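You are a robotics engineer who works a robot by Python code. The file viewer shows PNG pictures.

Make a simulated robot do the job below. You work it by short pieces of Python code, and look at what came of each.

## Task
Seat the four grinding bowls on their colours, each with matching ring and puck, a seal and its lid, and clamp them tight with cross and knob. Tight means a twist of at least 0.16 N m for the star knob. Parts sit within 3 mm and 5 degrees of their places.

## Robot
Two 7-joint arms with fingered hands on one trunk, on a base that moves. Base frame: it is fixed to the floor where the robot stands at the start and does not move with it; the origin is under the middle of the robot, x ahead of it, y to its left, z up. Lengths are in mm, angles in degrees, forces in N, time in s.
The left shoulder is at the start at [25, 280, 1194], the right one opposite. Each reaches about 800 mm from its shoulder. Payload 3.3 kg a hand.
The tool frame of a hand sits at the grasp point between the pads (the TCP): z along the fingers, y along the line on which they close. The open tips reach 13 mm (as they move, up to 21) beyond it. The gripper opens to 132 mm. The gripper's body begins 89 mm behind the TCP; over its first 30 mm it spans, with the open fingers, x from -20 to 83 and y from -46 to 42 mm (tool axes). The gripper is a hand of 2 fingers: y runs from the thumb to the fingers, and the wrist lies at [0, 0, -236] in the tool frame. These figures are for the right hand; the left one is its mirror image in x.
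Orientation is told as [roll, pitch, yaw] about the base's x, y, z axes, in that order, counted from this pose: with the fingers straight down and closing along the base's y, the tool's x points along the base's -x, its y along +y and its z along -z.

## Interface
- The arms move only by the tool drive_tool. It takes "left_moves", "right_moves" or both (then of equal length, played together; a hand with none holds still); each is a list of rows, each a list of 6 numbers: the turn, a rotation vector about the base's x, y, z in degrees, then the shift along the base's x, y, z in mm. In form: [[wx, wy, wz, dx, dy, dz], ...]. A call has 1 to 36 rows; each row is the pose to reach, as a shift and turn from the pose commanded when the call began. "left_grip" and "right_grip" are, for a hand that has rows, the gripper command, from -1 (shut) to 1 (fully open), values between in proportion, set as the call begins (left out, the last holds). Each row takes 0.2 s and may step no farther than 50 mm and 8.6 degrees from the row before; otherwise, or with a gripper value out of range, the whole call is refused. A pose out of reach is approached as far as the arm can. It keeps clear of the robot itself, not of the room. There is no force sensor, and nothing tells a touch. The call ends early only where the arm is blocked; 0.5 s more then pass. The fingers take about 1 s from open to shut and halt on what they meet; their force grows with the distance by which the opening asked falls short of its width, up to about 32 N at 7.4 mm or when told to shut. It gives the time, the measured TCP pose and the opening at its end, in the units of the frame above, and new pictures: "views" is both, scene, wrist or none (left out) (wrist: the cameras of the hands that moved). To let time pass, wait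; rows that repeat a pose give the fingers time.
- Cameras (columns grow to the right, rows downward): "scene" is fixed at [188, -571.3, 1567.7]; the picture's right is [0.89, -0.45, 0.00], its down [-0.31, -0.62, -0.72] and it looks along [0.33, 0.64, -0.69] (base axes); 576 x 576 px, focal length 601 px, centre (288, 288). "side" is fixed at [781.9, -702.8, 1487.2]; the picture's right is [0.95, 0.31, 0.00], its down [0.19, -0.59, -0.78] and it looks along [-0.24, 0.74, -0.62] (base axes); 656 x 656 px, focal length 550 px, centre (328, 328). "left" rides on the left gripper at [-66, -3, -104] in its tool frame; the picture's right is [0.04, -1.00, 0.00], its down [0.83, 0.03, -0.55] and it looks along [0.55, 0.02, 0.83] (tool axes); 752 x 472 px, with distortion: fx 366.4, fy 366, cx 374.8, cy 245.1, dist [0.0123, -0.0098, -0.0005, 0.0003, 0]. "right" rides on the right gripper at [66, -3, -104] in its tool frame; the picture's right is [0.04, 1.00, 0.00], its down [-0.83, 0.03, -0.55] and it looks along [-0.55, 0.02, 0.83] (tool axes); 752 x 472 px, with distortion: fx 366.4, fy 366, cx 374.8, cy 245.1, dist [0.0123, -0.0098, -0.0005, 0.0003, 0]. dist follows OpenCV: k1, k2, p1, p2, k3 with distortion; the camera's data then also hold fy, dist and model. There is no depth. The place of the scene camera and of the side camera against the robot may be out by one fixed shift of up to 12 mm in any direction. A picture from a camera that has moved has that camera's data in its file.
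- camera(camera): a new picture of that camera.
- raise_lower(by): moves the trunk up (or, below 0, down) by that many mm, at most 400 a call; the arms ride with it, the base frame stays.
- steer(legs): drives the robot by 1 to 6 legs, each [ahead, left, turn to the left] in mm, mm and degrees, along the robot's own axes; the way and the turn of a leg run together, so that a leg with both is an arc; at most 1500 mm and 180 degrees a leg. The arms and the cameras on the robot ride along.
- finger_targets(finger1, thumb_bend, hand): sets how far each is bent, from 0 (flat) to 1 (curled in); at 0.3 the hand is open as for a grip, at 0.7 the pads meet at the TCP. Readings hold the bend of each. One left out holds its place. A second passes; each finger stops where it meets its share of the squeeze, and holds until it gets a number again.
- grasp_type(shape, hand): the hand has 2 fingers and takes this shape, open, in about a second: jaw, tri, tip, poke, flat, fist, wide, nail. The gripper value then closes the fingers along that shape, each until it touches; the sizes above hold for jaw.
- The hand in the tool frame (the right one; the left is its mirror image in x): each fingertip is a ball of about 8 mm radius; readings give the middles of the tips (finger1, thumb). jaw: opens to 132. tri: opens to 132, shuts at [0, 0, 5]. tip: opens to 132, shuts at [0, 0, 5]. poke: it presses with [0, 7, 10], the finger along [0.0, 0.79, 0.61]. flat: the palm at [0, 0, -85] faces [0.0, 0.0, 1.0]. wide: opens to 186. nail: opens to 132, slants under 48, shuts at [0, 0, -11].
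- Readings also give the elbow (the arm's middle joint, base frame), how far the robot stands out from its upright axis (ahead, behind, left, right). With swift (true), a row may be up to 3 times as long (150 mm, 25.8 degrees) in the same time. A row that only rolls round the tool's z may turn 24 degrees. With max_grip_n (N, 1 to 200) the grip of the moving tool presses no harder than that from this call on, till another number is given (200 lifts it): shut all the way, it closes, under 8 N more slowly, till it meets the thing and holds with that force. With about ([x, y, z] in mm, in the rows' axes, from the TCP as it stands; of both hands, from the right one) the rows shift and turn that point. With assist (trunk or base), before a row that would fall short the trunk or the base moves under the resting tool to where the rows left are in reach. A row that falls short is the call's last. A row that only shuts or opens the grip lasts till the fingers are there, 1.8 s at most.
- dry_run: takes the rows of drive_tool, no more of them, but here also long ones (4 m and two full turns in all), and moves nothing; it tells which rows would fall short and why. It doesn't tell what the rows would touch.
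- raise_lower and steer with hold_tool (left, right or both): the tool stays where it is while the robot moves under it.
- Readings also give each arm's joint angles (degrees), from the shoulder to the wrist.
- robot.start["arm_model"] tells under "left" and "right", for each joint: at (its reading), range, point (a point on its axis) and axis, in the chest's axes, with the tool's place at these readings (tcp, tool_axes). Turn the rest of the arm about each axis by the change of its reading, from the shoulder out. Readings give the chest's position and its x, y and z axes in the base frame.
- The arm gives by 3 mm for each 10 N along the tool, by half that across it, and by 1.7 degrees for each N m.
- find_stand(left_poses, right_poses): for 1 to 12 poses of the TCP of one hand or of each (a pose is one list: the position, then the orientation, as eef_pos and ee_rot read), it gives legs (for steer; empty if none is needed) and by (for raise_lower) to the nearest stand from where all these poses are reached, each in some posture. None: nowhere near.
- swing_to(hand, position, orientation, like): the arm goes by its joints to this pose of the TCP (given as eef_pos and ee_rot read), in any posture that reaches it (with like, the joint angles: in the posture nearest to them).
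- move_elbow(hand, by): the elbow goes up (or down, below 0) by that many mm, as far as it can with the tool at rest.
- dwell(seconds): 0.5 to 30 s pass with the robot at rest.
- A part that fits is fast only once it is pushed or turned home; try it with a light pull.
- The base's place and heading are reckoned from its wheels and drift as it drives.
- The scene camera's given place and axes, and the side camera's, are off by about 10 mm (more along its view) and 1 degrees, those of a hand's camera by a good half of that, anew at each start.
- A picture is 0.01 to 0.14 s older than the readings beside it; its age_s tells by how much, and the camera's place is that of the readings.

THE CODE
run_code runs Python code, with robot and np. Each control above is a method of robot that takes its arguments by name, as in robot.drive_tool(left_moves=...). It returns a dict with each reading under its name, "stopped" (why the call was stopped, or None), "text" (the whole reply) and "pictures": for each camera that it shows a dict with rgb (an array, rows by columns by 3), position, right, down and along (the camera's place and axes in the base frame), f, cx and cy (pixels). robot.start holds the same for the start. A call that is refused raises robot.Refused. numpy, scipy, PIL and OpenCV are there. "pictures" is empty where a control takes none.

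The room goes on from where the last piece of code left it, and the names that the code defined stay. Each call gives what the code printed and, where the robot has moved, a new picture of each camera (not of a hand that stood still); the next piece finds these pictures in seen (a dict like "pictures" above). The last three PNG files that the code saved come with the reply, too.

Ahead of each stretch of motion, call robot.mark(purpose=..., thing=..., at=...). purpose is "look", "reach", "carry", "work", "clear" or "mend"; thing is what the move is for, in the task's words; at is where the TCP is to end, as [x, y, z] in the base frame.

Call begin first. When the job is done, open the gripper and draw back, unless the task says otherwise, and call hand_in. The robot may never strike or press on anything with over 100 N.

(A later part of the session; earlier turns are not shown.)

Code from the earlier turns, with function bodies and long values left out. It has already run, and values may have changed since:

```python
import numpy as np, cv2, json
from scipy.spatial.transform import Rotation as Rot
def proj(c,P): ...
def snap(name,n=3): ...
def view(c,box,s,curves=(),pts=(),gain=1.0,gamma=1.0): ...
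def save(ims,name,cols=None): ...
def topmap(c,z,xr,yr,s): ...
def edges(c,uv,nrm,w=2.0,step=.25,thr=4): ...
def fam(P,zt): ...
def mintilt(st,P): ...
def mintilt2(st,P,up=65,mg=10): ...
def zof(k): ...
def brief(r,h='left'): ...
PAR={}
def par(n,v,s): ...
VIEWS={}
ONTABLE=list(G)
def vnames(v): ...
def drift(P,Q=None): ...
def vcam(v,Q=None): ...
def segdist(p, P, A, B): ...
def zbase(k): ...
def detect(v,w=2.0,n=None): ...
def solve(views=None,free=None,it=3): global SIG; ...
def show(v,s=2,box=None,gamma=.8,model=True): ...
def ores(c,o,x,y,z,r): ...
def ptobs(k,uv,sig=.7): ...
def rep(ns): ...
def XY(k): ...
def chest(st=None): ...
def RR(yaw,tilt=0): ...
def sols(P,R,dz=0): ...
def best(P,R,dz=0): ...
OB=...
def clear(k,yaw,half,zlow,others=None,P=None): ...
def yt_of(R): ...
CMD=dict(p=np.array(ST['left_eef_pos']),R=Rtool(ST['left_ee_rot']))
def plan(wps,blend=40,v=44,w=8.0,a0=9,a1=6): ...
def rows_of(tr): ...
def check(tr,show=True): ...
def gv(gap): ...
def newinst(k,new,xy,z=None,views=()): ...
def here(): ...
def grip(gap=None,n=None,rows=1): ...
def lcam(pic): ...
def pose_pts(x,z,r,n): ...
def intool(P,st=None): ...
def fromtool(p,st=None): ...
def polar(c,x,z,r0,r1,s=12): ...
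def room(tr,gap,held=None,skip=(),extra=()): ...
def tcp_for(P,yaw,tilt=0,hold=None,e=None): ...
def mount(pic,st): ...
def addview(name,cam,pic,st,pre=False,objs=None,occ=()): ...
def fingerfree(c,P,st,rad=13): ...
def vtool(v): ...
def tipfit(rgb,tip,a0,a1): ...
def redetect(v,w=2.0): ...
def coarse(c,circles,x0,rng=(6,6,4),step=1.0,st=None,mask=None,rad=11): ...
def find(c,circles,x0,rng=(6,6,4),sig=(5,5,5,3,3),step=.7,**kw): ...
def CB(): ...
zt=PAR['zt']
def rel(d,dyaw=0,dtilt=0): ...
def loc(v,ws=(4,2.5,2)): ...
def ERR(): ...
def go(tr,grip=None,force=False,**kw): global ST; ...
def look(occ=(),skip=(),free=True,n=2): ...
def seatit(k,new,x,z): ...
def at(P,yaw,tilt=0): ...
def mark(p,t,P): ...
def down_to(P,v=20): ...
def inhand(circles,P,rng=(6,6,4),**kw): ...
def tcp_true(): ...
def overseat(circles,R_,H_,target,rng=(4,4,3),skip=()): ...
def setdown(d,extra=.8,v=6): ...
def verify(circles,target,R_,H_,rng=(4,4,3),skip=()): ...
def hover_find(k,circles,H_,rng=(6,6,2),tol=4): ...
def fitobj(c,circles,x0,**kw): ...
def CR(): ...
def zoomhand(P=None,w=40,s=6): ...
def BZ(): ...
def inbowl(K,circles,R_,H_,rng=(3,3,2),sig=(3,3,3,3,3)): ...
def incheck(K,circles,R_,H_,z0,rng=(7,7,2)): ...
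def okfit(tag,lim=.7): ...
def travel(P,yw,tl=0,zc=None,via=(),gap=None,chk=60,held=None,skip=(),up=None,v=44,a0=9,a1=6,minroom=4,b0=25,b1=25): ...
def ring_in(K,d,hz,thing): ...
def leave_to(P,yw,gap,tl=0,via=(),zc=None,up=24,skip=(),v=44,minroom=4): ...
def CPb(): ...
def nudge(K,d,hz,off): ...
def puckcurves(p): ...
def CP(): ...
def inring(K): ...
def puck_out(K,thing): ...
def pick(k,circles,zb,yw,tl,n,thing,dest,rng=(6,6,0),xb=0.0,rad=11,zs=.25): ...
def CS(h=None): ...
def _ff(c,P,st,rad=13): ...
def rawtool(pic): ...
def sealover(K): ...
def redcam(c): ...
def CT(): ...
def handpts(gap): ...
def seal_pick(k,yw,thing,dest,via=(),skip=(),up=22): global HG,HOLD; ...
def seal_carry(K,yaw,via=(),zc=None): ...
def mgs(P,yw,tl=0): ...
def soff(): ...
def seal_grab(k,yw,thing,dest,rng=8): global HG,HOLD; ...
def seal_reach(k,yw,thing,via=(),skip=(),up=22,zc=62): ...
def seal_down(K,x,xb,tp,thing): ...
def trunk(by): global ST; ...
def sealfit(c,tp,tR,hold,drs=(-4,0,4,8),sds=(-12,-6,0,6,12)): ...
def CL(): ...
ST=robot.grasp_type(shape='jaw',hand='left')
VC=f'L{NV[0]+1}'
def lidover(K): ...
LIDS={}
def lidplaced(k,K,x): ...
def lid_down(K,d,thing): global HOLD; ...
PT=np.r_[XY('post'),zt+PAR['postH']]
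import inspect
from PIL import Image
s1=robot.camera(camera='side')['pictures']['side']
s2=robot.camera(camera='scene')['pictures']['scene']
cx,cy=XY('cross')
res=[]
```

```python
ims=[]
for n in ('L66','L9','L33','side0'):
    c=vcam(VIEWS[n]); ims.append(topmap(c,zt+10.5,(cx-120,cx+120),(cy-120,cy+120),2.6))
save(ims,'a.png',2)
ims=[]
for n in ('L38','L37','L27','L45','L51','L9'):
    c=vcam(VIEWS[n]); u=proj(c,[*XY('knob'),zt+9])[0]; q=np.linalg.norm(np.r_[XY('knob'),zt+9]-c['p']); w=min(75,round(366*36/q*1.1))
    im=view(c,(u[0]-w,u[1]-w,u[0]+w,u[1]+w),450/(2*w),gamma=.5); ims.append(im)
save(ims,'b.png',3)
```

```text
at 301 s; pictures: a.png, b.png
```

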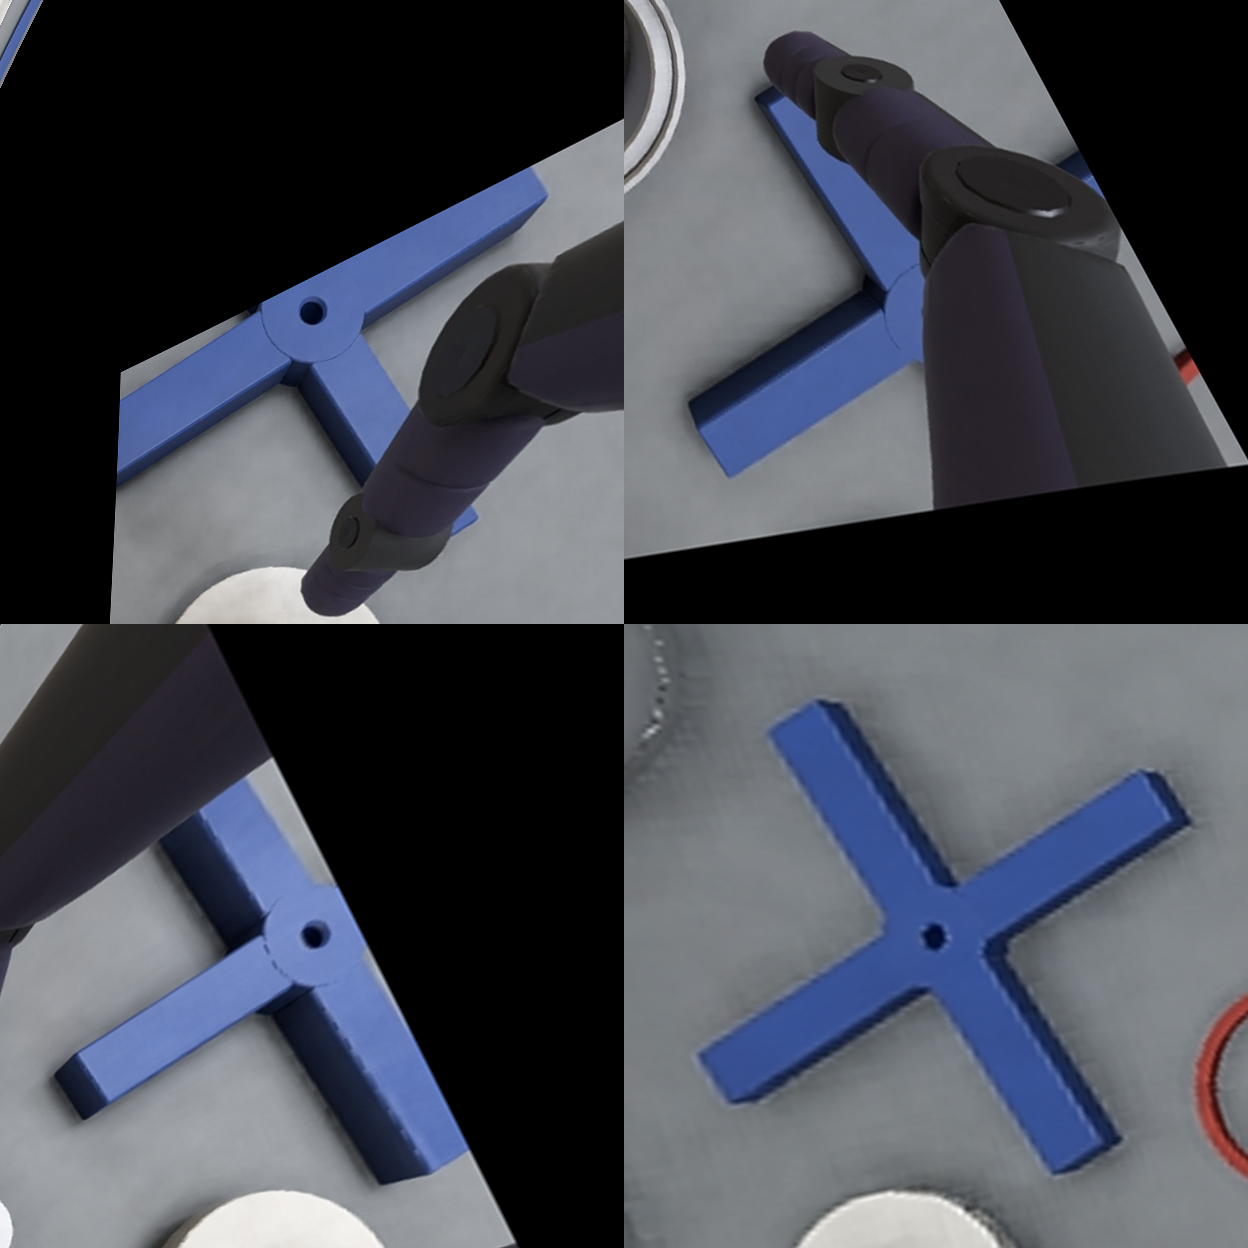

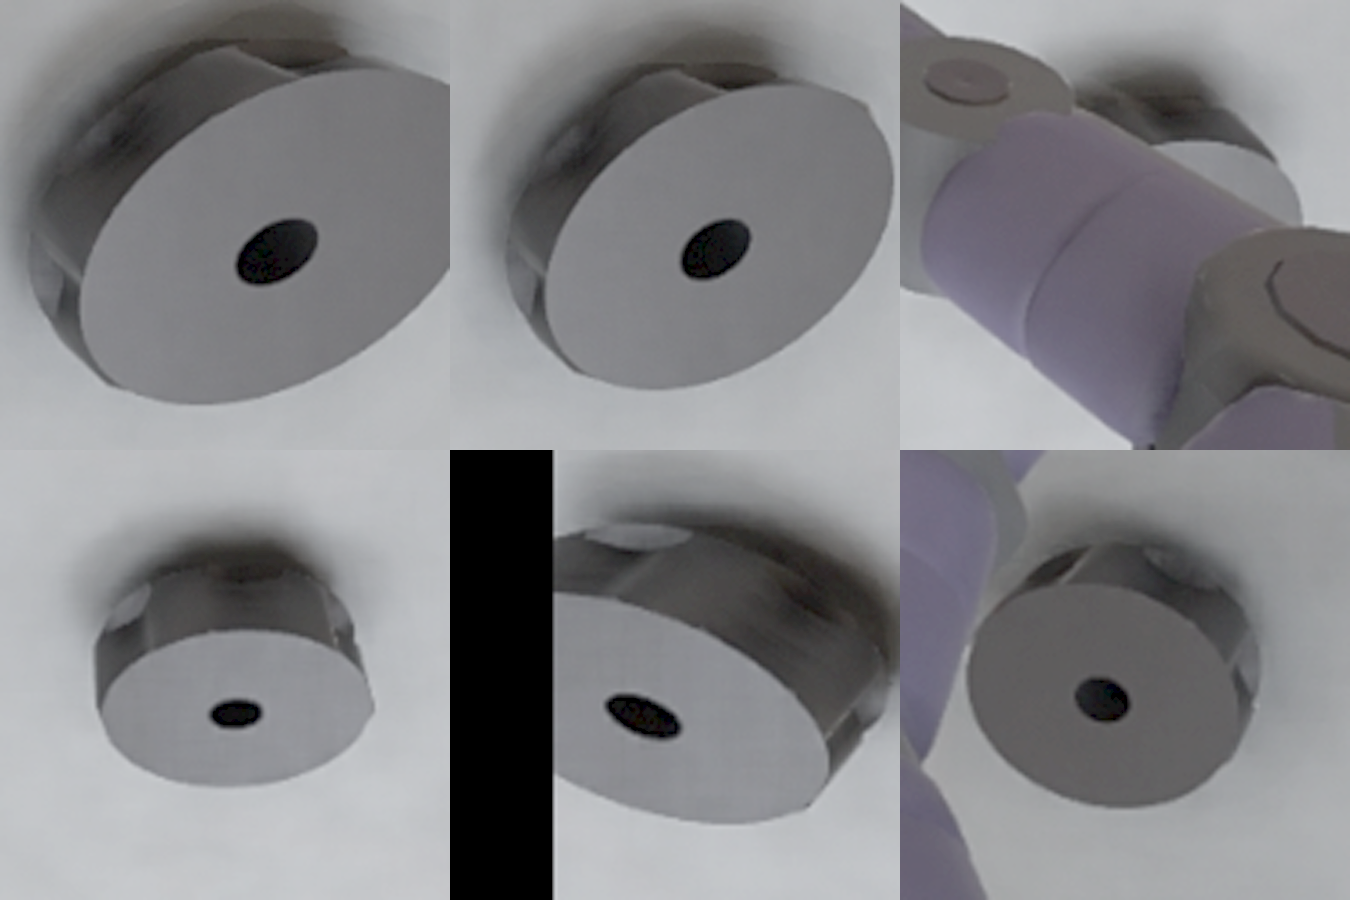

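```python
from scipy.optimize import least_squares
def cross_pts(x,sh,cp=None):
    """x: cx,cy,zbase,tx,ty,ang ; sh: L,W,H,Rhub,Rhole -> points, tangents, kind ; cp: camera place for visibility"""
    L,W,H,Rh,Ro=sh; P=[];T=[];N=[];K=[]
    for k in range(4):
        a=np.radians(x[5]+90*k); u=np.array([np.cos(a),np.sin(a),0]); n=np.array([-u[1],u[0],0]); z=np.array([0,0,1.])
        for s in (1,-1):
            for f in np.linspace(0,1,14):
                t=26+f*(L-3-26)
                for h,kd in ((H,0),(0,1)): P.append(u*t+s*n*W/2+z*h);T.append(u);N.append(s*n);K.append(kd)
        for f in np.linspace(-.35,.35,5):
            for h,kd in ((H,0),(0,1)): P.append(u*L+n*W*f+z*h);T.append(n);N.append(u);K.append(kd)
    for a in np.radians(np.arange(0,360,12)):
        u=np.array([np.cos(a),np.sin(a),0]); P.append(u*Ro+[0,0,H]);T.append([-u[1],u[0],0]);N.append(-u);K.append(2)
    Rm=Rot.from_rotvec(np.radians([x[3],x[4],0])).as_matrix()
    return np.array(P)@Rm.T+x[:3],np.array(T)@Rm.T,np.array(N)@Rm.T,np.array(K)
def cross_obs(c,x,sh,st,w,rad=13):
    P,T,N,K=cross_pts(x,sh); vd=c['p']-P; vd/=np.linalg.norm(vd,axis=1,keepdims=True); fr=(vd*N).sum(1)
    m=((K!=1)|(fr>.25))&(((P-c['p'])@c['R'][2])>20)
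    m&=~((K==0)&(fr>0)&(fr<.2))
    if st is not None: m&=fingerfree(c,P,st,rad)
    i=np.where(m)[0]; uv=proj(c,P[i]); tg=proj(c,P[i]+T[i]*.1)-uv; tg/=np.linalg.norm(tg,axis=1,keepdims=True); nr=np.c_[tg[:,1],-tg[:,0]]
    e,ok,g=edges(c,uv,nr,w); return i[ok],e[ok],nr[ok]
def cross_fit(cs,sts,x0,sh0,sig,shsig,ws=(5,3,2.5,2),verbose=True):
    x=np.array(x0,float); sh=np.array(sh0,float); p0=np.r_[x0,sh0]; sg=np.r_[sig,shsig]
    for w in ws:
        ob=[cross_obs(c,x,sh,st,w) for c,st in zip(cs,sts)]
        def f(p):
            P=cross_pts(p[:6],p[6:])[0]
            r=np.concatenate([((proj(c,P[i])-e)*nr).sum(1) for c,(i,e,nr) in zip(cs,ob) if len(i)])/.5
            f.r=r*.5
            return np.r_[np.sign(r)*np.sqrt(2*np.log1p(r*r/2)),(p-p0)/sg]
        p=least_squares(f,np.r_[x,sh],x_scale=np.minimum(sg,1)).x; x,sh=p[:6],p[6:]; f(p)
    cross_fit.med=np.median(abs(f.r)); cross_fit.ob=ob
    if verbose: print('cross',x.round(2).tolist(),sh.round(2).tolist(),'n',len(f.r),'med',cross_fit.med.round(2))
    return x,sh
names=['L66','L9','L33','L32','L37','L53','side0','scene0']
cs=[vcam(VIEWS[n]) for n in names]; sts=[VIEWS[n]['st'] if n[0]=='L' else None for n in names]
XC,SH=cross_fit(cs,sts,[cx,cy,zt,0,0,32],[100,24,10.5,20,5.2],[3,3,.2,.05,.05,3],[3,2,2,1,1])
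for n,c,st in zip(names,cs,sts):
    print(n,end=' '); cross_fit([c],[st],XC,SH,[3,3,.1,.05,.05,3],[.01,.01,.01,.01,.01])
ims=[]
for n in ('L66','L9','L33','side0'):
    c=vcam(VIEWS[n]); u=proj(c,XC[:3])[0]; w=160 if n[0]=='L' else 80
    ims.append(view(c,(u[0]-w,u[1]-w,u[0]+w,u[1]+w),320/w,[cross_pts(XC,SH)[0]],gamma=.8))
save(ims,'a.png',2)
```

```text
cross [807.29, -98.29, 802.08, 0.09, 0.05, 32.73] [101.04, 22.66, 10.75, 20.0, 4.49] n 920 med 0.26
L66 cross [807.07, -97.9, 802.15, 0.07, 0.11, 32.77] [101.05, 22.66, 10.75, 20.0, 4.49] n 107 med 0.39
L9 cross [808.18, -97.37, 802.07, 0.09, 0.05, 32.68] [101.04, 22.66, 10.75, 20.0, 4.49] n 34 med 0.09
L33 cross [807.03, -98.54, 802.06, 0.12, 0.04, 32.88] [101.04, 22.66, 10.75, 20.0, 4.49] n 88 med 0.21
L32 cross [806.93, -98.51, 801.98, 0.13, 0.05, 32.78] [101.04, 22.66, 10.75, 20.0, 4.49] n 120 med 0.18
L37 cross [807.5, -98.7, 802.06, 0.1, 0.05, 32.68] [101.04, 22.66, 10.75, 20.0, 4.49] n 83 med 0.16
L53 cross [807.48, -98.57, 802.08, 0.08, 0.01, 32.64] [101.04, 22.66, 10.75, 20.0, 4.49] n 101 med 0.17
side0 cross [807.38, -98.23, 802.09, 0.11, 0.04, 32.73] [101.04, 22.66, 10.75, 20.0, 4.49] n 224 med 0.16
scene0 cross [807.47, -98.16, 802.09, 0.11, 0.04, 32.84] [101.04, 22.66, 10.75, 20.0, 4.49] n 167 med 0.23
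at 301 s; pictures: a.png
```

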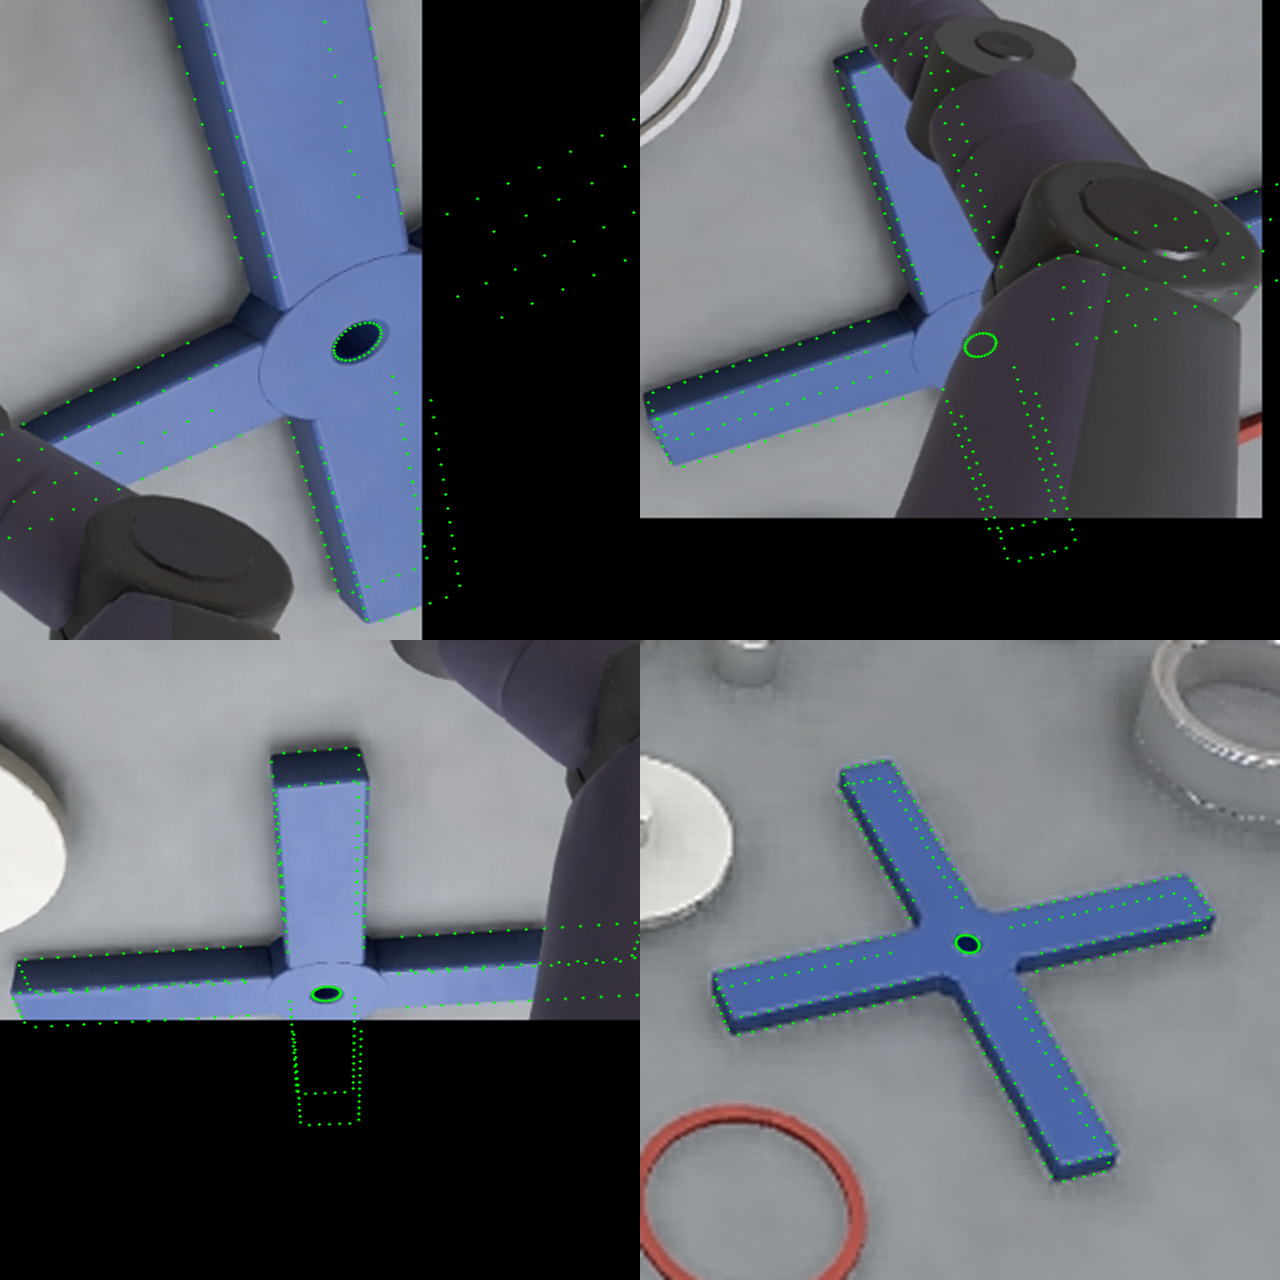

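```python
PAR['cross.x'],PAR['cross.y']=XC[:2]
print(PT, ST['left_joint angles'])
for yw in (-12.3,77.7):
    for P in ([*XC[:2],zt+13],[*XC[:2],zt+60],[*XC[:2],zt+135],[630,-100,zt+135],[*PT[:2],zt+135],[*PT[:2],893]):
        print(yw,np.round(P).tolist(),best(np.array(P),RR(yw,0)),mgs(np.array(P),yw))
for yw in (0,45,90,135,170,190):
    for P in ([*XY('knob'),zt+14],[*XY('knob'),zt+100],[*PT[:2],zt+135],[*PT[:2],905]):
        print(yw,np.round(P).tolist(),best(np.array(P),RR(yw,0)),mgs(np.array(P),yw))
print([ (k,np.round(v,1).tolist()) for k,v in LIDS.items()])
```

```text
[ 456.63604019 -100.13859353  908.28821969] [65.1, 27.0, -117.5, 119.8, -65.7, -38.3, 32.7]
Traceback (most recent call last):
  File "code85", line 5, in <module>
    print(yw,np.round(P).tolist(),best(np.array(P),RR(yw,0)),mgs(np.array(P),yw))
                                  ~~~~^^^^^^^^^^^^^^^^^^^^^^
  File "code20", line 23, in best
    s=sols(P,R,dz)
  File "code20", line 15, in sols
    F=fam(Pc,Rr[:,2])
  File "code13", line 5, in fam
    if np.linalg.norm(W6-SH)>565: return None
                      ~~^~~
ValueError: operands could not be broadcast together with shapes (3,) (5,)
at 301 s; pictures: none, as the robot has not moved
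```

```python
XSH=SH.copy()
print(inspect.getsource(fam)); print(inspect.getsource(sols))
import linecache
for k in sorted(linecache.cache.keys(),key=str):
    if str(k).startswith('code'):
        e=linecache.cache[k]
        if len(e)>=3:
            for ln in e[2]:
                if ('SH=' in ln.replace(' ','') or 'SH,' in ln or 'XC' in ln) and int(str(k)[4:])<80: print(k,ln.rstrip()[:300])
```

```text
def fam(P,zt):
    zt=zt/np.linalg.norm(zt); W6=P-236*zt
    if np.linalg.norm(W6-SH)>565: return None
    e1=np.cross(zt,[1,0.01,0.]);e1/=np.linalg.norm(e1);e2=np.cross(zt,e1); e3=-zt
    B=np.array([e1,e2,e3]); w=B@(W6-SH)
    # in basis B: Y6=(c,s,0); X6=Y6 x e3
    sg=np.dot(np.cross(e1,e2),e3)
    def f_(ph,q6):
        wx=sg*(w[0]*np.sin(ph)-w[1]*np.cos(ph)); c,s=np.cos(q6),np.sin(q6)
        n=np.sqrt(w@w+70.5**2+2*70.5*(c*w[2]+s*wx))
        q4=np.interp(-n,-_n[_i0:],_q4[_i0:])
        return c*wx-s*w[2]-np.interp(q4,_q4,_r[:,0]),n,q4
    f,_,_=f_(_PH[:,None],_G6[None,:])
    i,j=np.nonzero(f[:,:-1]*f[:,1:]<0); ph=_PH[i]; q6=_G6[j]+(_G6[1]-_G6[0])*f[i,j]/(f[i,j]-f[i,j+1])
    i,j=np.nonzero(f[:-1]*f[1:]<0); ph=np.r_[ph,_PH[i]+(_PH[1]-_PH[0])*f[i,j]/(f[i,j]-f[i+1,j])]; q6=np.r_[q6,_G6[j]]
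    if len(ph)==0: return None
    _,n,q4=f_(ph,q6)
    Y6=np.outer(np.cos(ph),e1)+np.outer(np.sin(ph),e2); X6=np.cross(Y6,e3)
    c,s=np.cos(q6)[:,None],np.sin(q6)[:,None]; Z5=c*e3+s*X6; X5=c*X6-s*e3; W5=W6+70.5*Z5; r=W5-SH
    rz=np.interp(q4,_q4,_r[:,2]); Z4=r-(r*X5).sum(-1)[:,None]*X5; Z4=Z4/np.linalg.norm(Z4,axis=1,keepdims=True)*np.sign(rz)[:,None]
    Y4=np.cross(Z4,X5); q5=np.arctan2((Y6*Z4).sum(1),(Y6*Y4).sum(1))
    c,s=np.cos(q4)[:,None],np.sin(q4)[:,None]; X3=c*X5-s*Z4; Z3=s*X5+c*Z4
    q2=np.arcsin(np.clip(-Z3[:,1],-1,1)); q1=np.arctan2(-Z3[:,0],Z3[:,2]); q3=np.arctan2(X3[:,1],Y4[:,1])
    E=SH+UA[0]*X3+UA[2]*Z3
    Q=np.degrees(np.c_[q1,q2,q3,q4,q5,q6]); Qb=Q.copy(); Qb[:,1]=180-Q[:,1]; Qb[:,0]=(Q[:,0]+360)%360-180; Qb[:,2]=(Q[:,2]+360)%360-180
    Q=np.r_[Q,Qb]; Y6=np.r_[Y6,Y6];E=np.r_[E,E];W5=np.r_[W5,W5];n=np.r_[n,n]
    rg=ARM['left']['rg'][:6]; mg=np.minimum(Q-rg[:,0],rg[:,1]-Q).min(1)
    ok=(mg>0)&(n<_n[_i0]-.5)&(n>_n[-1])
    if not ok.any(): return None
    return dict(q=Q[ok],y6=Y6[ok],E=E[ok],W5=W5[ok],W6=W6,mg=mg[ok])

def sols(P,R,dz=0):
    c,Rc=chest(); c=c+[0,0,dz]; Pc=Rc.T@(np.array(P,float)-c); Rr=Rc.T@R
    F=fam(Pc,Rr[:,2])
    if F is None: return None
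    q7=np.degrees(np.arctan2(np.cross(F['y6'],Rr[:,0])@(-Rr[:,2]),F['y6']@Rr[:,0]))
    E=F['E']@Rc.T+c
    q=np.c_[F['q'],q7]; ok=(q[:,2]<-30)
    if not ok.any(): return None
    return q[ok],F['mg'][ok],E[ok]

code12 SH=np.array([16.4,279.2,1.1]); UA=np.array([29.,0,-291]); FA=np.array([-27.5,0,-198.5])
at 301 s; pictures: none, as the robot has not moved
```

```python
SH=np.array([16.4,279.2,1.1])
print('now',best(here()[:3],RR(*here()[3:])),ST['left_joint angles'])
for yw in (-12.3,77.7):
    for P in ([*XC[:2],zt+13],[*XC[:2],zt+60],[*XC[:2],zt+135],[630,-100,zt+135],[*PT[:2],zt+135],[*PT[:2],893]):
        print(yw,np.round(P).tolist(),best(np.array(P),RR(yw,0)),mgs(np.array(P),yw))
for yw in (0,90,170):
    for P in ([*XY('knob'),zt+14],[*XY('knob'),zt+100],[*PT[:2],zt+135],[*PT[:2],905]):
        print(yw,np.round(P).tolist(),best(np.array(P),RR(yw,0)),mgs(np.array(P),yw))
print([ (k,np.round(v,1).tolist()) for k,v in LIDS.items()])
```

```text
now {'q': [71.0, 24.0, -126.0, 119.0, -57.0, -36.0, 32.0], 'mg': 21, 'q7': (-156, 36), 'Ev': 308} [65.1, 27.0, -117.5, 119.8, -65.7, -38.3, 32.7]
-12.3 [807.0, -98.0, 815.0] {'q': [55.0, 38.0, -133.0, 19.0, -27.0, 39.0, -97.0], 'mg': 14, 'q7': (-97, -85), 'Ev': 128} [14, 25, 33, 33, 33]
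-12.3 [807.0, -98.0, 862.0] {'q': [63.0, 50.0, -110.0, 38.0, -49.0, 19.0, -117.0], 'mg': 35, 'q7': (-141, -93), 'Ev': 148} [35, 32, 32, 30, 26]
-12.3 [807.0, -98.0, 937.0] {'q': [82.0, 61.0, -120.0, 60.0, -55.0, 14.0, -111.0], 'mg': 27, 'q7': (-141, -101), 'Ev': 194} [27, 23, 21, 19, 17]
-12.3 [630.0, -100.0, 937.0] {'q': [84.0, 61.0, -118.0, 103.0, -58.0, -10.0, -74.0], 'mg': 26, 'q7': (-84, -69), 'Ev': 210} [26, 23, 18, 19, 14]
-12.3 [457.0, -100.0, 937.0] {'q': [86.0, 32.0, -124.0, 117.0, -58.0, -19.0, -33.0], 'mg': 23, 'q7': (-39, -29), 'Ev': 88} [23, 21, 15, 17, 15]
-12.3 [457.0, -100.0, 893.0] {'q': [76.0, 32.0, -121.0, 109.0, -57.0, -23.0, -41.0], 'mg': 26, 'q7': (-51, 143), 'Ev': 237} [26, 25, 20, 23, 17]
77.7 [807.0, -98.0, 815.0] {'q': [55.0, 38.0, -133.0, 19.0, -27.0, 39.0, -7.0], 'mg': 14, 'q7': (-7, 5), 'Ev': 128} [14, 25, 33, 33, 33]
77.7 [807.0, -98.0, 862.0] {'q': [63.0, 50.0, -110.0, 38.0, -49.0, 19.0, -27.0], 'mg': 35, 'q7': (-51, -3), 'Ev': 148} [35, 32, 32, 30, 26]
77.7 [807.0, -98.0, 937.0] {'q': [82.0, 61.0, -120.0, 60.0, -55.0, 14.0, -21.0], 'mg': 27, 'q7': (-51, -11), 'Ev': 194} [27, 23, 21, 19, 17]
77.7 [630.0, -100.0, 937.0] {'q': [84.0, 61.0, -118.0, 103.0, -58.0, -10.0, 16.0], 'mg': 26, 'q7': (6, 21), 'Ev': 210} [26, 23, 18, 19, 14]
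77.7 [457.0, -100.0, 937.0] {'q': [86.0, 32.0, -124.0, 117.0, -58.0, -19.0, 57.0], 'mg': 23, 'q7': (51, 61), 'Ev': 88} [23, 21, 15, 17, 15]
77.7 [457.0, -100.0, 893.0] {'q': [76.0, 32.0, -121.0, 109.0, -57.0, -23.0, 49.0], 'mg': 26, 'q7': (-139, 57), 'Ev': 237} [26, 25, 20, 23, 17]
0 [812.0, 130.0, 816.0] {'q': [16.0, 77.0, -82.0, 65.0, -24.0, 10.0, -109.0], 'mg': 60, 'q7': (-178, 179), 'Ev': 346} [60, 58, 56, 6, 54]
0 [812.0, 130.0, 902.0] {'q': [7.0, 94.0, -69.0, 85.0, -28.0, 8.0, -105.0], 'mg': 53, 'q7': (-145, -97), 'Ev': 390} [53, 50, 47, 43, 40]
0 [457.0, -100.0, 937.0] {'q': [86.0, 32.0, -124.0, 117.0, -58.0, -19.0, -21.0], 'mg': 23, 'q7': (-26, -17), 'Ev': 88} [23, 21, 15, 17, 15]
0 [457.0, -100.0, 905.0] {'q': [79.0, 32.0, -123.0, 112.0, -56.0, -22.0, -26.0], 'mg': 24, 'q7': (-34, 159), 'Ev': 238} [24, 21, 20, 22, 19]
90 [812.0, 130.0, 816.0] {'q': [16.0, 77.0, -82.0, 65.0, -24.0, 10.0, -19.0], 'mg': 60, 'q7': (-100, 1), 'Ev': 346} [60, 58, 56, 6, 54]
90 [812.0, 130.0, 902.0] {'q': [7.0, 94.0, -69.0, 85.0, -28.0, 8.0, -15.0], 'mg': 53, 'q7': (-55, -7), 'Ev': 390} [53, 50, 47, 43, 40]
90 [457.0, -100.0, 937.0] {'q': [86.0, 32.0, -124.0, 117.0, -58.0, -19.0, 69.0], 'mg': 23, 'q7': (64, 73), 'Ev': 88} [23, 21, 15, 17, 15]
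90 [457.0, -100.0, 905.0] {'q': [79.0, 32.0, -123.0, 112.0, -56.0, -22.0, 64.0], 'mg': 24, 'q7': (-123, 70), 'Ev': 238} [24, 21, 20, 22, 19]
170 [812.0, 130.0, 816.0] {'q': [16.0, 77.0, -82.0, 65.0, -24.0, 10.0, 61.0], 'mg': 60, 'q7': (-20, 81), 'Ev': 346} [60, 58, 56, 6, 54]
170 [812.0, 130.0, 902.0] {'q': [7.0, 94.0, -69.0, 85.0, -28.0, 8.0, 65.0], 'mg': 53, 'q7': (25, 73), 'Ev': 390} [53, 50, 47, 43, 40]
170 [457.0, -100.0, 937.0] {'q': [86.0, 32.0, -124.0, 117.0, -58.0, -19.0, 149.0], 'mg': 23, 'q7': (144, 153), 'Ev': 88} [23, 21, 15, 17, 15]
170 [457.0, -100.0, 905.0] {'q': [79.0, 32.0, -123.0, 112.0, -56.0, -22.0, 144.0], 'mg': 24, 'q7': (-43, 150), 'Ev': 238} [24, 21, 20, 22, 19]
[('W', [507.1, -172.4, 854.4, 0.4, 0.1]), ('S', [528.6, -50.3, 853.9, 0.2, -0.2]), ('K', [384.2, -150.0, 853.9, 0.3, -0.5]), ('A', [407.3, -29.3, 854.2, 0.2, -0.5])]
at 301 s; pictures: none, as the robot has not moved
```

```python
for tl in (-8,0,8):
    print(tl,RR(-12.3,tl)[:,2].round(2),[best(np.array(P),RR(-12.3,tl))['mg'] if best(np.array(P),RR(-12.3,tl)) else None for P in ([*XC[:2],zt+13],[*XC[:2],zt+135],[630,-100,zt+135],[*PT[:2],zt+150],[*PT[:2],893])])
print(ST['left_shape'],ST['left_finger_gap'],ST['left_fingertips'])
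```

```text
-8 [-0.14  0.03 -0.99] [None, 24, 27, 21, 31]
0 [ 0.  0. -1.] [14, 27, 26, 24, 26]
8 [ 0.14 -0.03 -0.99] [38, 30, 23, 15, 19]
jaw 39.1 [[0.3, 27.2, 5.5], [0.4, -28.6, 4.0]]
at 301 s; pictures: none, as the robot has not moved
```

```python
YX,TX=-12.3,4
Pg=np.r_[XC[:2],zt+9.0]-RR(YX,TX)@[0,0,4.8]
Ph=Pg+[0,0,32]
h=here()
tr=plan([[*h[:2],h[2]+36,*h[3:]],[600,-55,zt+122,15,2],at([*Ph[:2],zt+85],YX,TX),at(Ph,YX,TX)],blend=[16,80,40],v=44)
rm=room(tr[1:],58); print(len(tr),rm); print(tr.round(0)[:8])
```

```text
16 {'lid_A': 9, 'post': 24, 'lid_S': 28, 'seat_a': 52}
[[411. -31. 887.  45.   0.]
 [411. -31. 905.  45.   0.]
 [432. -33. 917.  42.   0.]
 [467. -38. 918.  36.   1.]
 [509. -43. 920.  29.   1.]
 [553. -49. 921.  23.   1.]
 [596. -56. 920.  16.   2.]
 [638. -64. 916.  10.   2.]]
at 301 s; pictures: none, as the robot has not moved
```

```python
mark('reach','cross',Pg)
go(tr,grip=gv(58))
def xlook(x0,sig=(4,4,1.5,.6,.6,3),ws=(8,5,3,2.5,2),show='a.png',n=2,rad=13):
    """cross relative to the tool, from one hand picture; x0 is the guess in the picture's raw frame"""
    pic=snap('left',n); c=lcam(pic); p,R=rawtool(pic)
    if callable(x0): x0=x0(p,R)
    x,_=cross_fit([c],[ST],x0,XSH,sig,[.01]*5,ws=ws)
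    hd=R.T@(x[:3]-p); nz=R.T@Rot.from_rotvec(np.radians([x[3],x[4],0])).as_matrix()[:,2]
    yaw_=np.degrees(np.arctan2(-R[0,1],R[1,1]))
    print('in tool',hd.round(2),'normal in tool',np.degrees(nz[:2]).round(2),'ang-yaw',round(x[5]-yaw_,2),'raw tool',p.round(1),round(yaw_,2))
    if show: save(view(c,(0,0,752,472),1.7,[cross_pts(x,XSH)[0]],gamma=.8),show)
    xlook.c=c; xlook.x=x; xlook.p=p; xlook.R=R; xlook.pic=pic
    return hd,x[5]-yaw_
hd,da=xlook(XC)
print('tool if the cross is at XC:',(np.r_[XC[:2],zt]-xlook.R@hd).round(1),'cmd+err',(CMD['p']+ERR()).round(1))
```

```text
t 304.5 n 16 pos [807.4, -98.0, 845.7] err [ 0.4  0.2 -2. ] [ 0.1 -0.2 -0.1] gap 57.7 [[36.9, 4.9], [-37.1, 3.9]] q [67, 52, -125, 51, -36, 14, -102] Ev 157 cz 1384.9
cross [808.63, -99.22, 801.84, -0.02, -0.03, 32.54] [101.04, 22.66, 10.75, 20.0, 4.49] n 99 med 0.33
in tool [ 2.21 -0.09 44.81] normal in tool [-4.2   0.01] ang-yaw 45.0 raw tool [807.6 -98.9 846.7] -12.46
tool if the cross is at XC: [806.2 -98.  846.7] cmd+err [807.  -98.2 847.7]
at 305 s; pictures: scene, left, side, a.png
```

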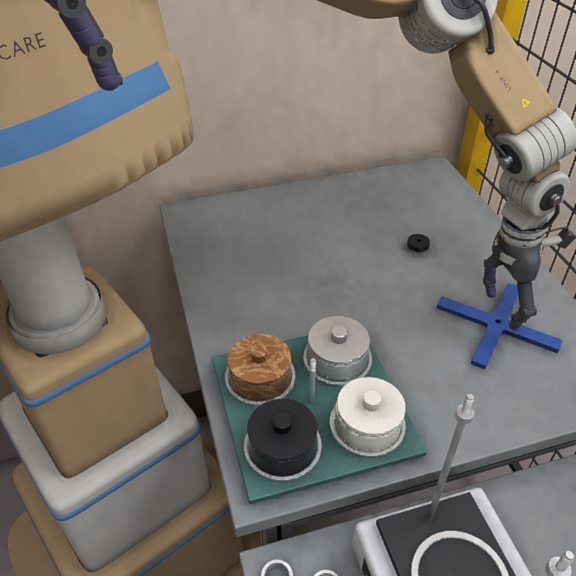

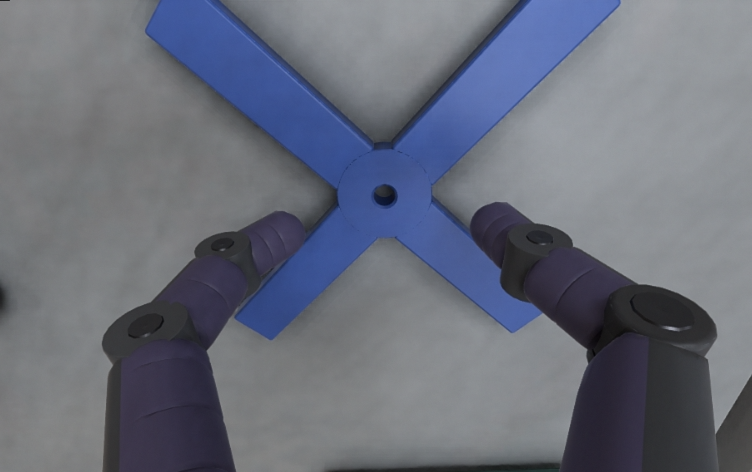

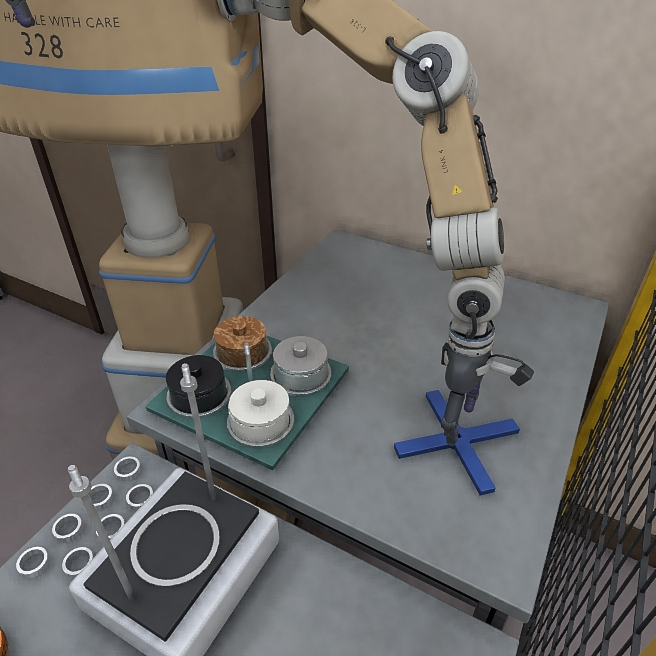

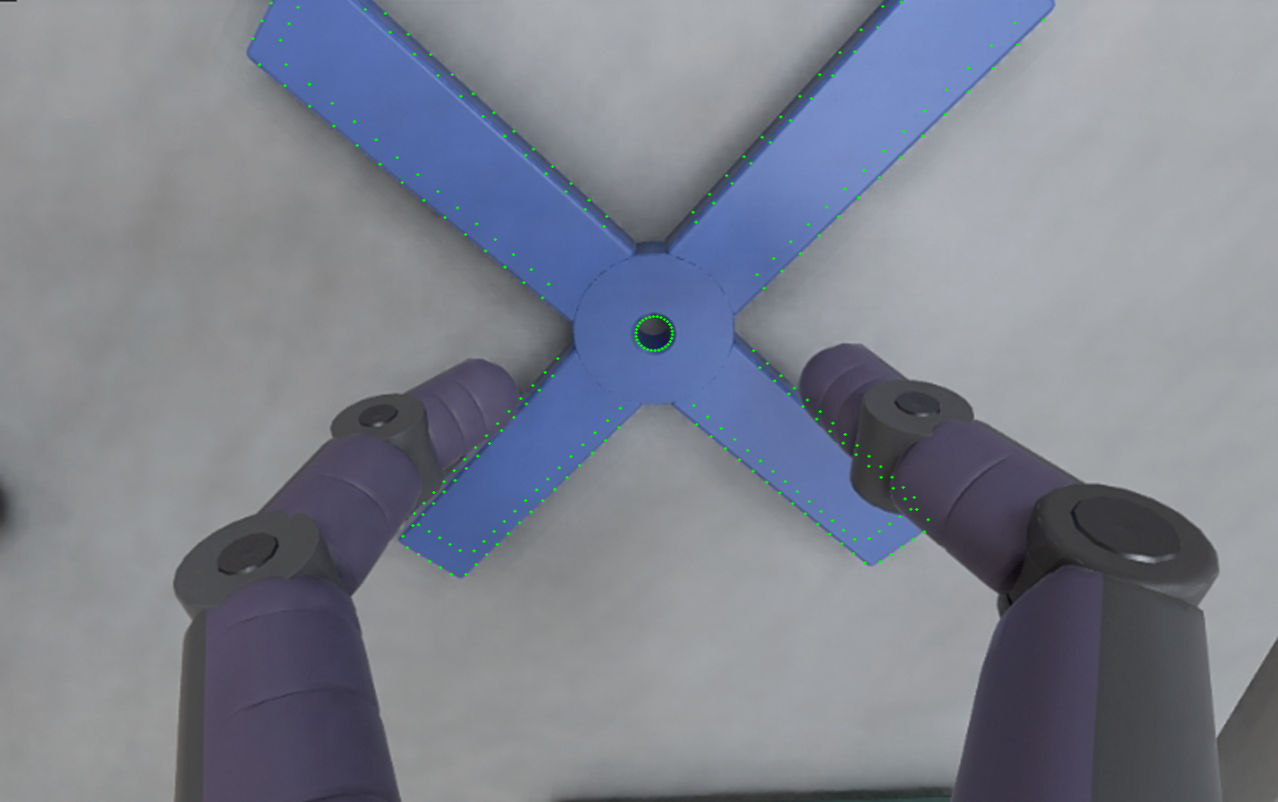

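```python
R=RR(YX,TX); want=np.array([0,0,4.6])+R.T@[0,0,-8.8]
d=R@(hd-want); print(d.round(2))
go(plan([rel([d[0],d[1],d[2]*.35]),rel(d)],blend=8,v=18))
gs=lambda hd_,da_:(lambda p,R_:[*(p+R_@hd_),0,0,np.degrees(np.arctan2(-R_[0,1],R_[1,1]))+da_])
hd,da=xlook(gs(want,45)); e=R@(hd-want); print('trim',e.round(2))
```

```text
[  0.56  -0.21 -31.46]
t 306.4 n 4 pos [807.6, -99.5, 815.6] err [ 0.1 -1.1 -0.6] [ 0.1 -0.1  0. ] gap 57.7 [[36.9, 4.9], [-37.1, 3.9]] q [60, 46, -125, 38, -32, 19, -102] Ev 138 cz 1384.9
cross [809.4, -97.55, 801.36, 0.54, -0.21, 32.4] [101.04, 22.66, 10.75, 20.0, 4.49] n 97 med 0.22
in tool [ 0.85  0.95 15.02] normal in tool [-4.05 -0.41] ang-yaw 44.84 raw tool [809.  -98.5 816.4] -12.45
trim [ 0.08  0.95 -1.65]
at 306 s; pictures: scene, left, side, a.png
```

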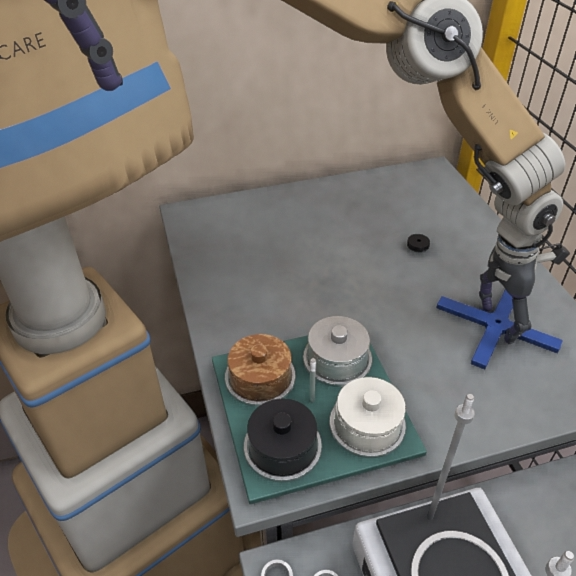

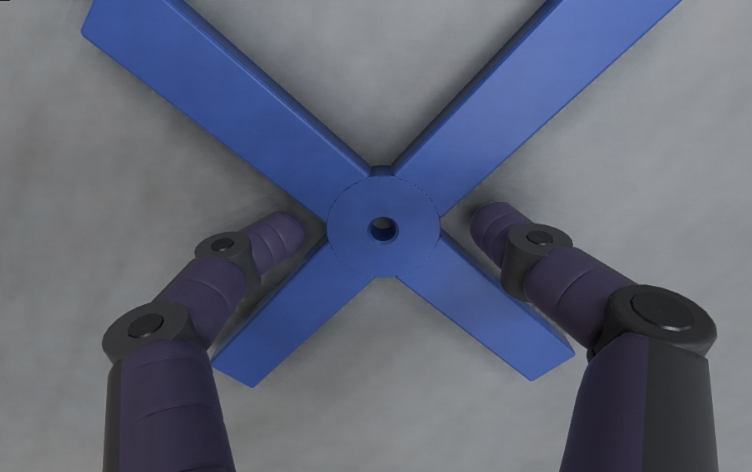

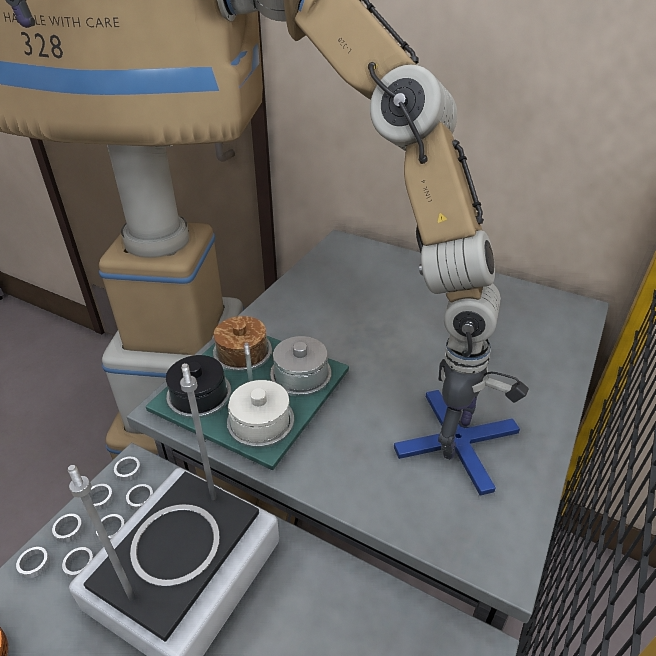

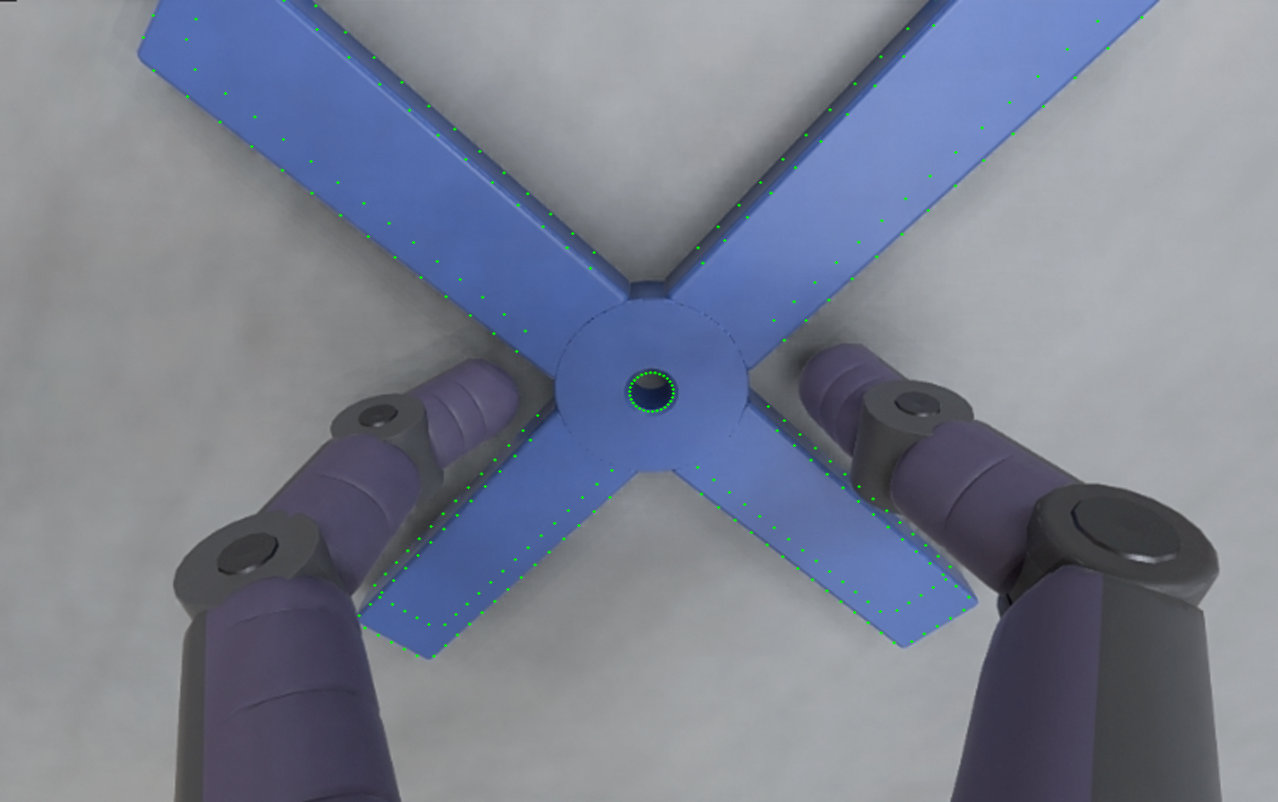

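```python
go(np.array([rel([0,.7,-1.4])]),force=True)
mark('carry','cross',[*PT[:2],894])
grip(n=20)
hd,da=xlook(gs(want,45))
```

```text
t 307.0 n 1 pos [807.0, -99.7, 815.4] err [-0.5 -2.   0.6] [ 0.1 -0.1  0. ] gap 57.7 [[36.9, 4.9], [-37.1, 3.9]] q [59, 46, -125, 38, -32, 20, -102] Ev 141 cz 1384.9
t 308.5 n 1 pos [807.1, -99.7, 815.0] err [-0.4 -2.   0.2] [ 0.1 -0.1  0. ] gap 35.7 [[26.3, 5.5], [-26.7, 3.5]] q [59, 46, -125, 38, -32, 20, -102] Ev 141 cz 1384.9
cross [808.23, -97.74, 801.58, 0.45, -0.26, 32.25] [101.04, 22.66, 10.75, 20.0, 4.49] n 93 med 0.23
in tool [ 0.8  -0.01 13.28] normal in tool [-3.99 -0.36] ang-yaw 44.69 raw tool [808.1 -97.7 814.9] -12.44
at 309 s; pictures: scene, left, side, a.png
```

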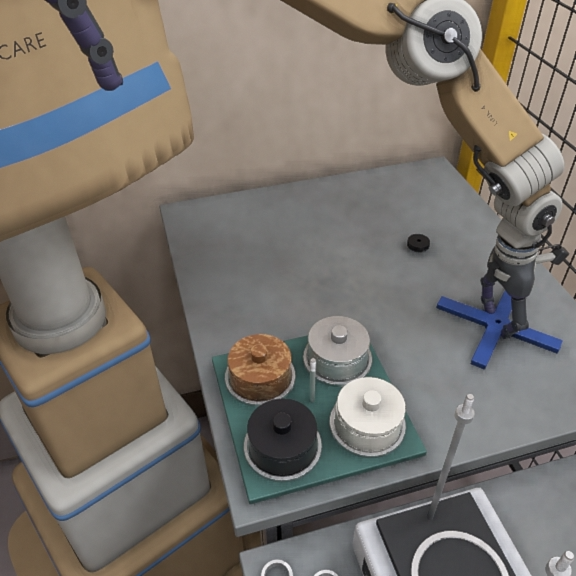

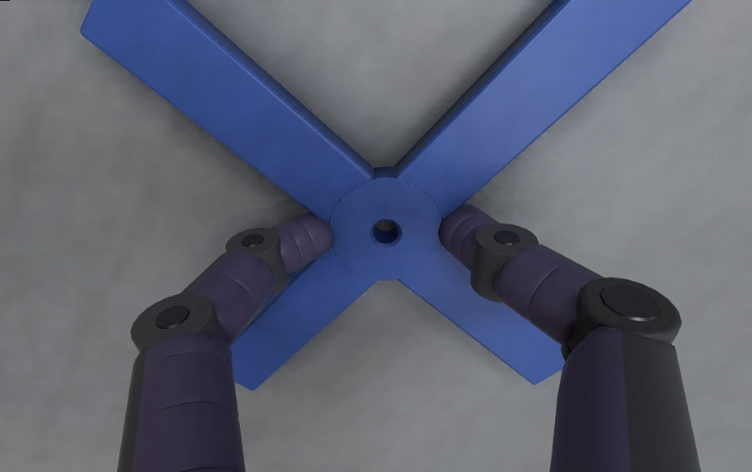

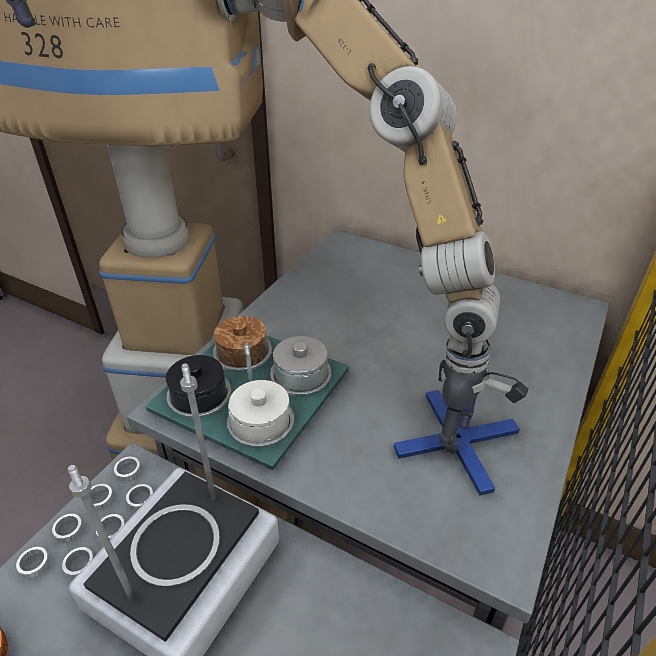

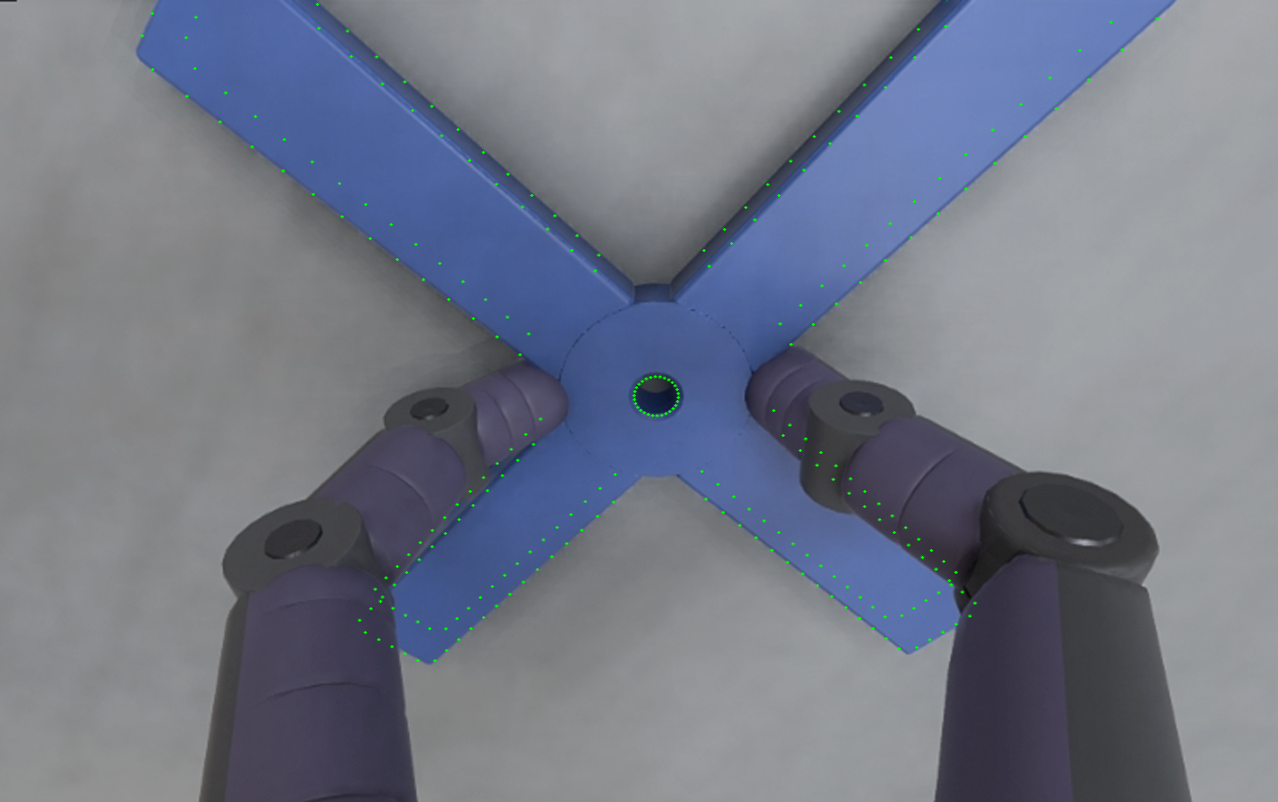

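```python
ONTABLE.remove('cross'); HD0=hd.copy()
h=here()
tr=plan([rel([0,0,45]),[h[0]-45,h[1],935,-11.8,TX]],blend=30,v=34,a0=6)
go(tr)
hd,da=xlook(gs(HD0,da),sig=(3,3,3,2,2,3),ws=(6,4,3,2.5,2))
```

```text
t 311.3 n 9 pos [763.0, -97.4, 936.6] err [0.5 0.3 0.2] [ 0.2  0.2 -0.1] gap 34.4 [[26.3, 5.5], [-24.5, 4.4]] q [85, 66, -121, 82, -54, -1, -97] Ev 205 cz 1384.8
cross [763.6, -97.56, 922.12, -0.03, -0.11, 32.62] [101.04, 22.66, 10.75, 20.0, 4.49] n 99 med 0.22
in tool [ 0.61  0.42 13.73] normal in tool [-3.77  0.08] ang-yaw 44.55 raw tool [763.2 -97.9 935.9] -11.93
at 311 s; pictures: scene, left, side, a.png
```

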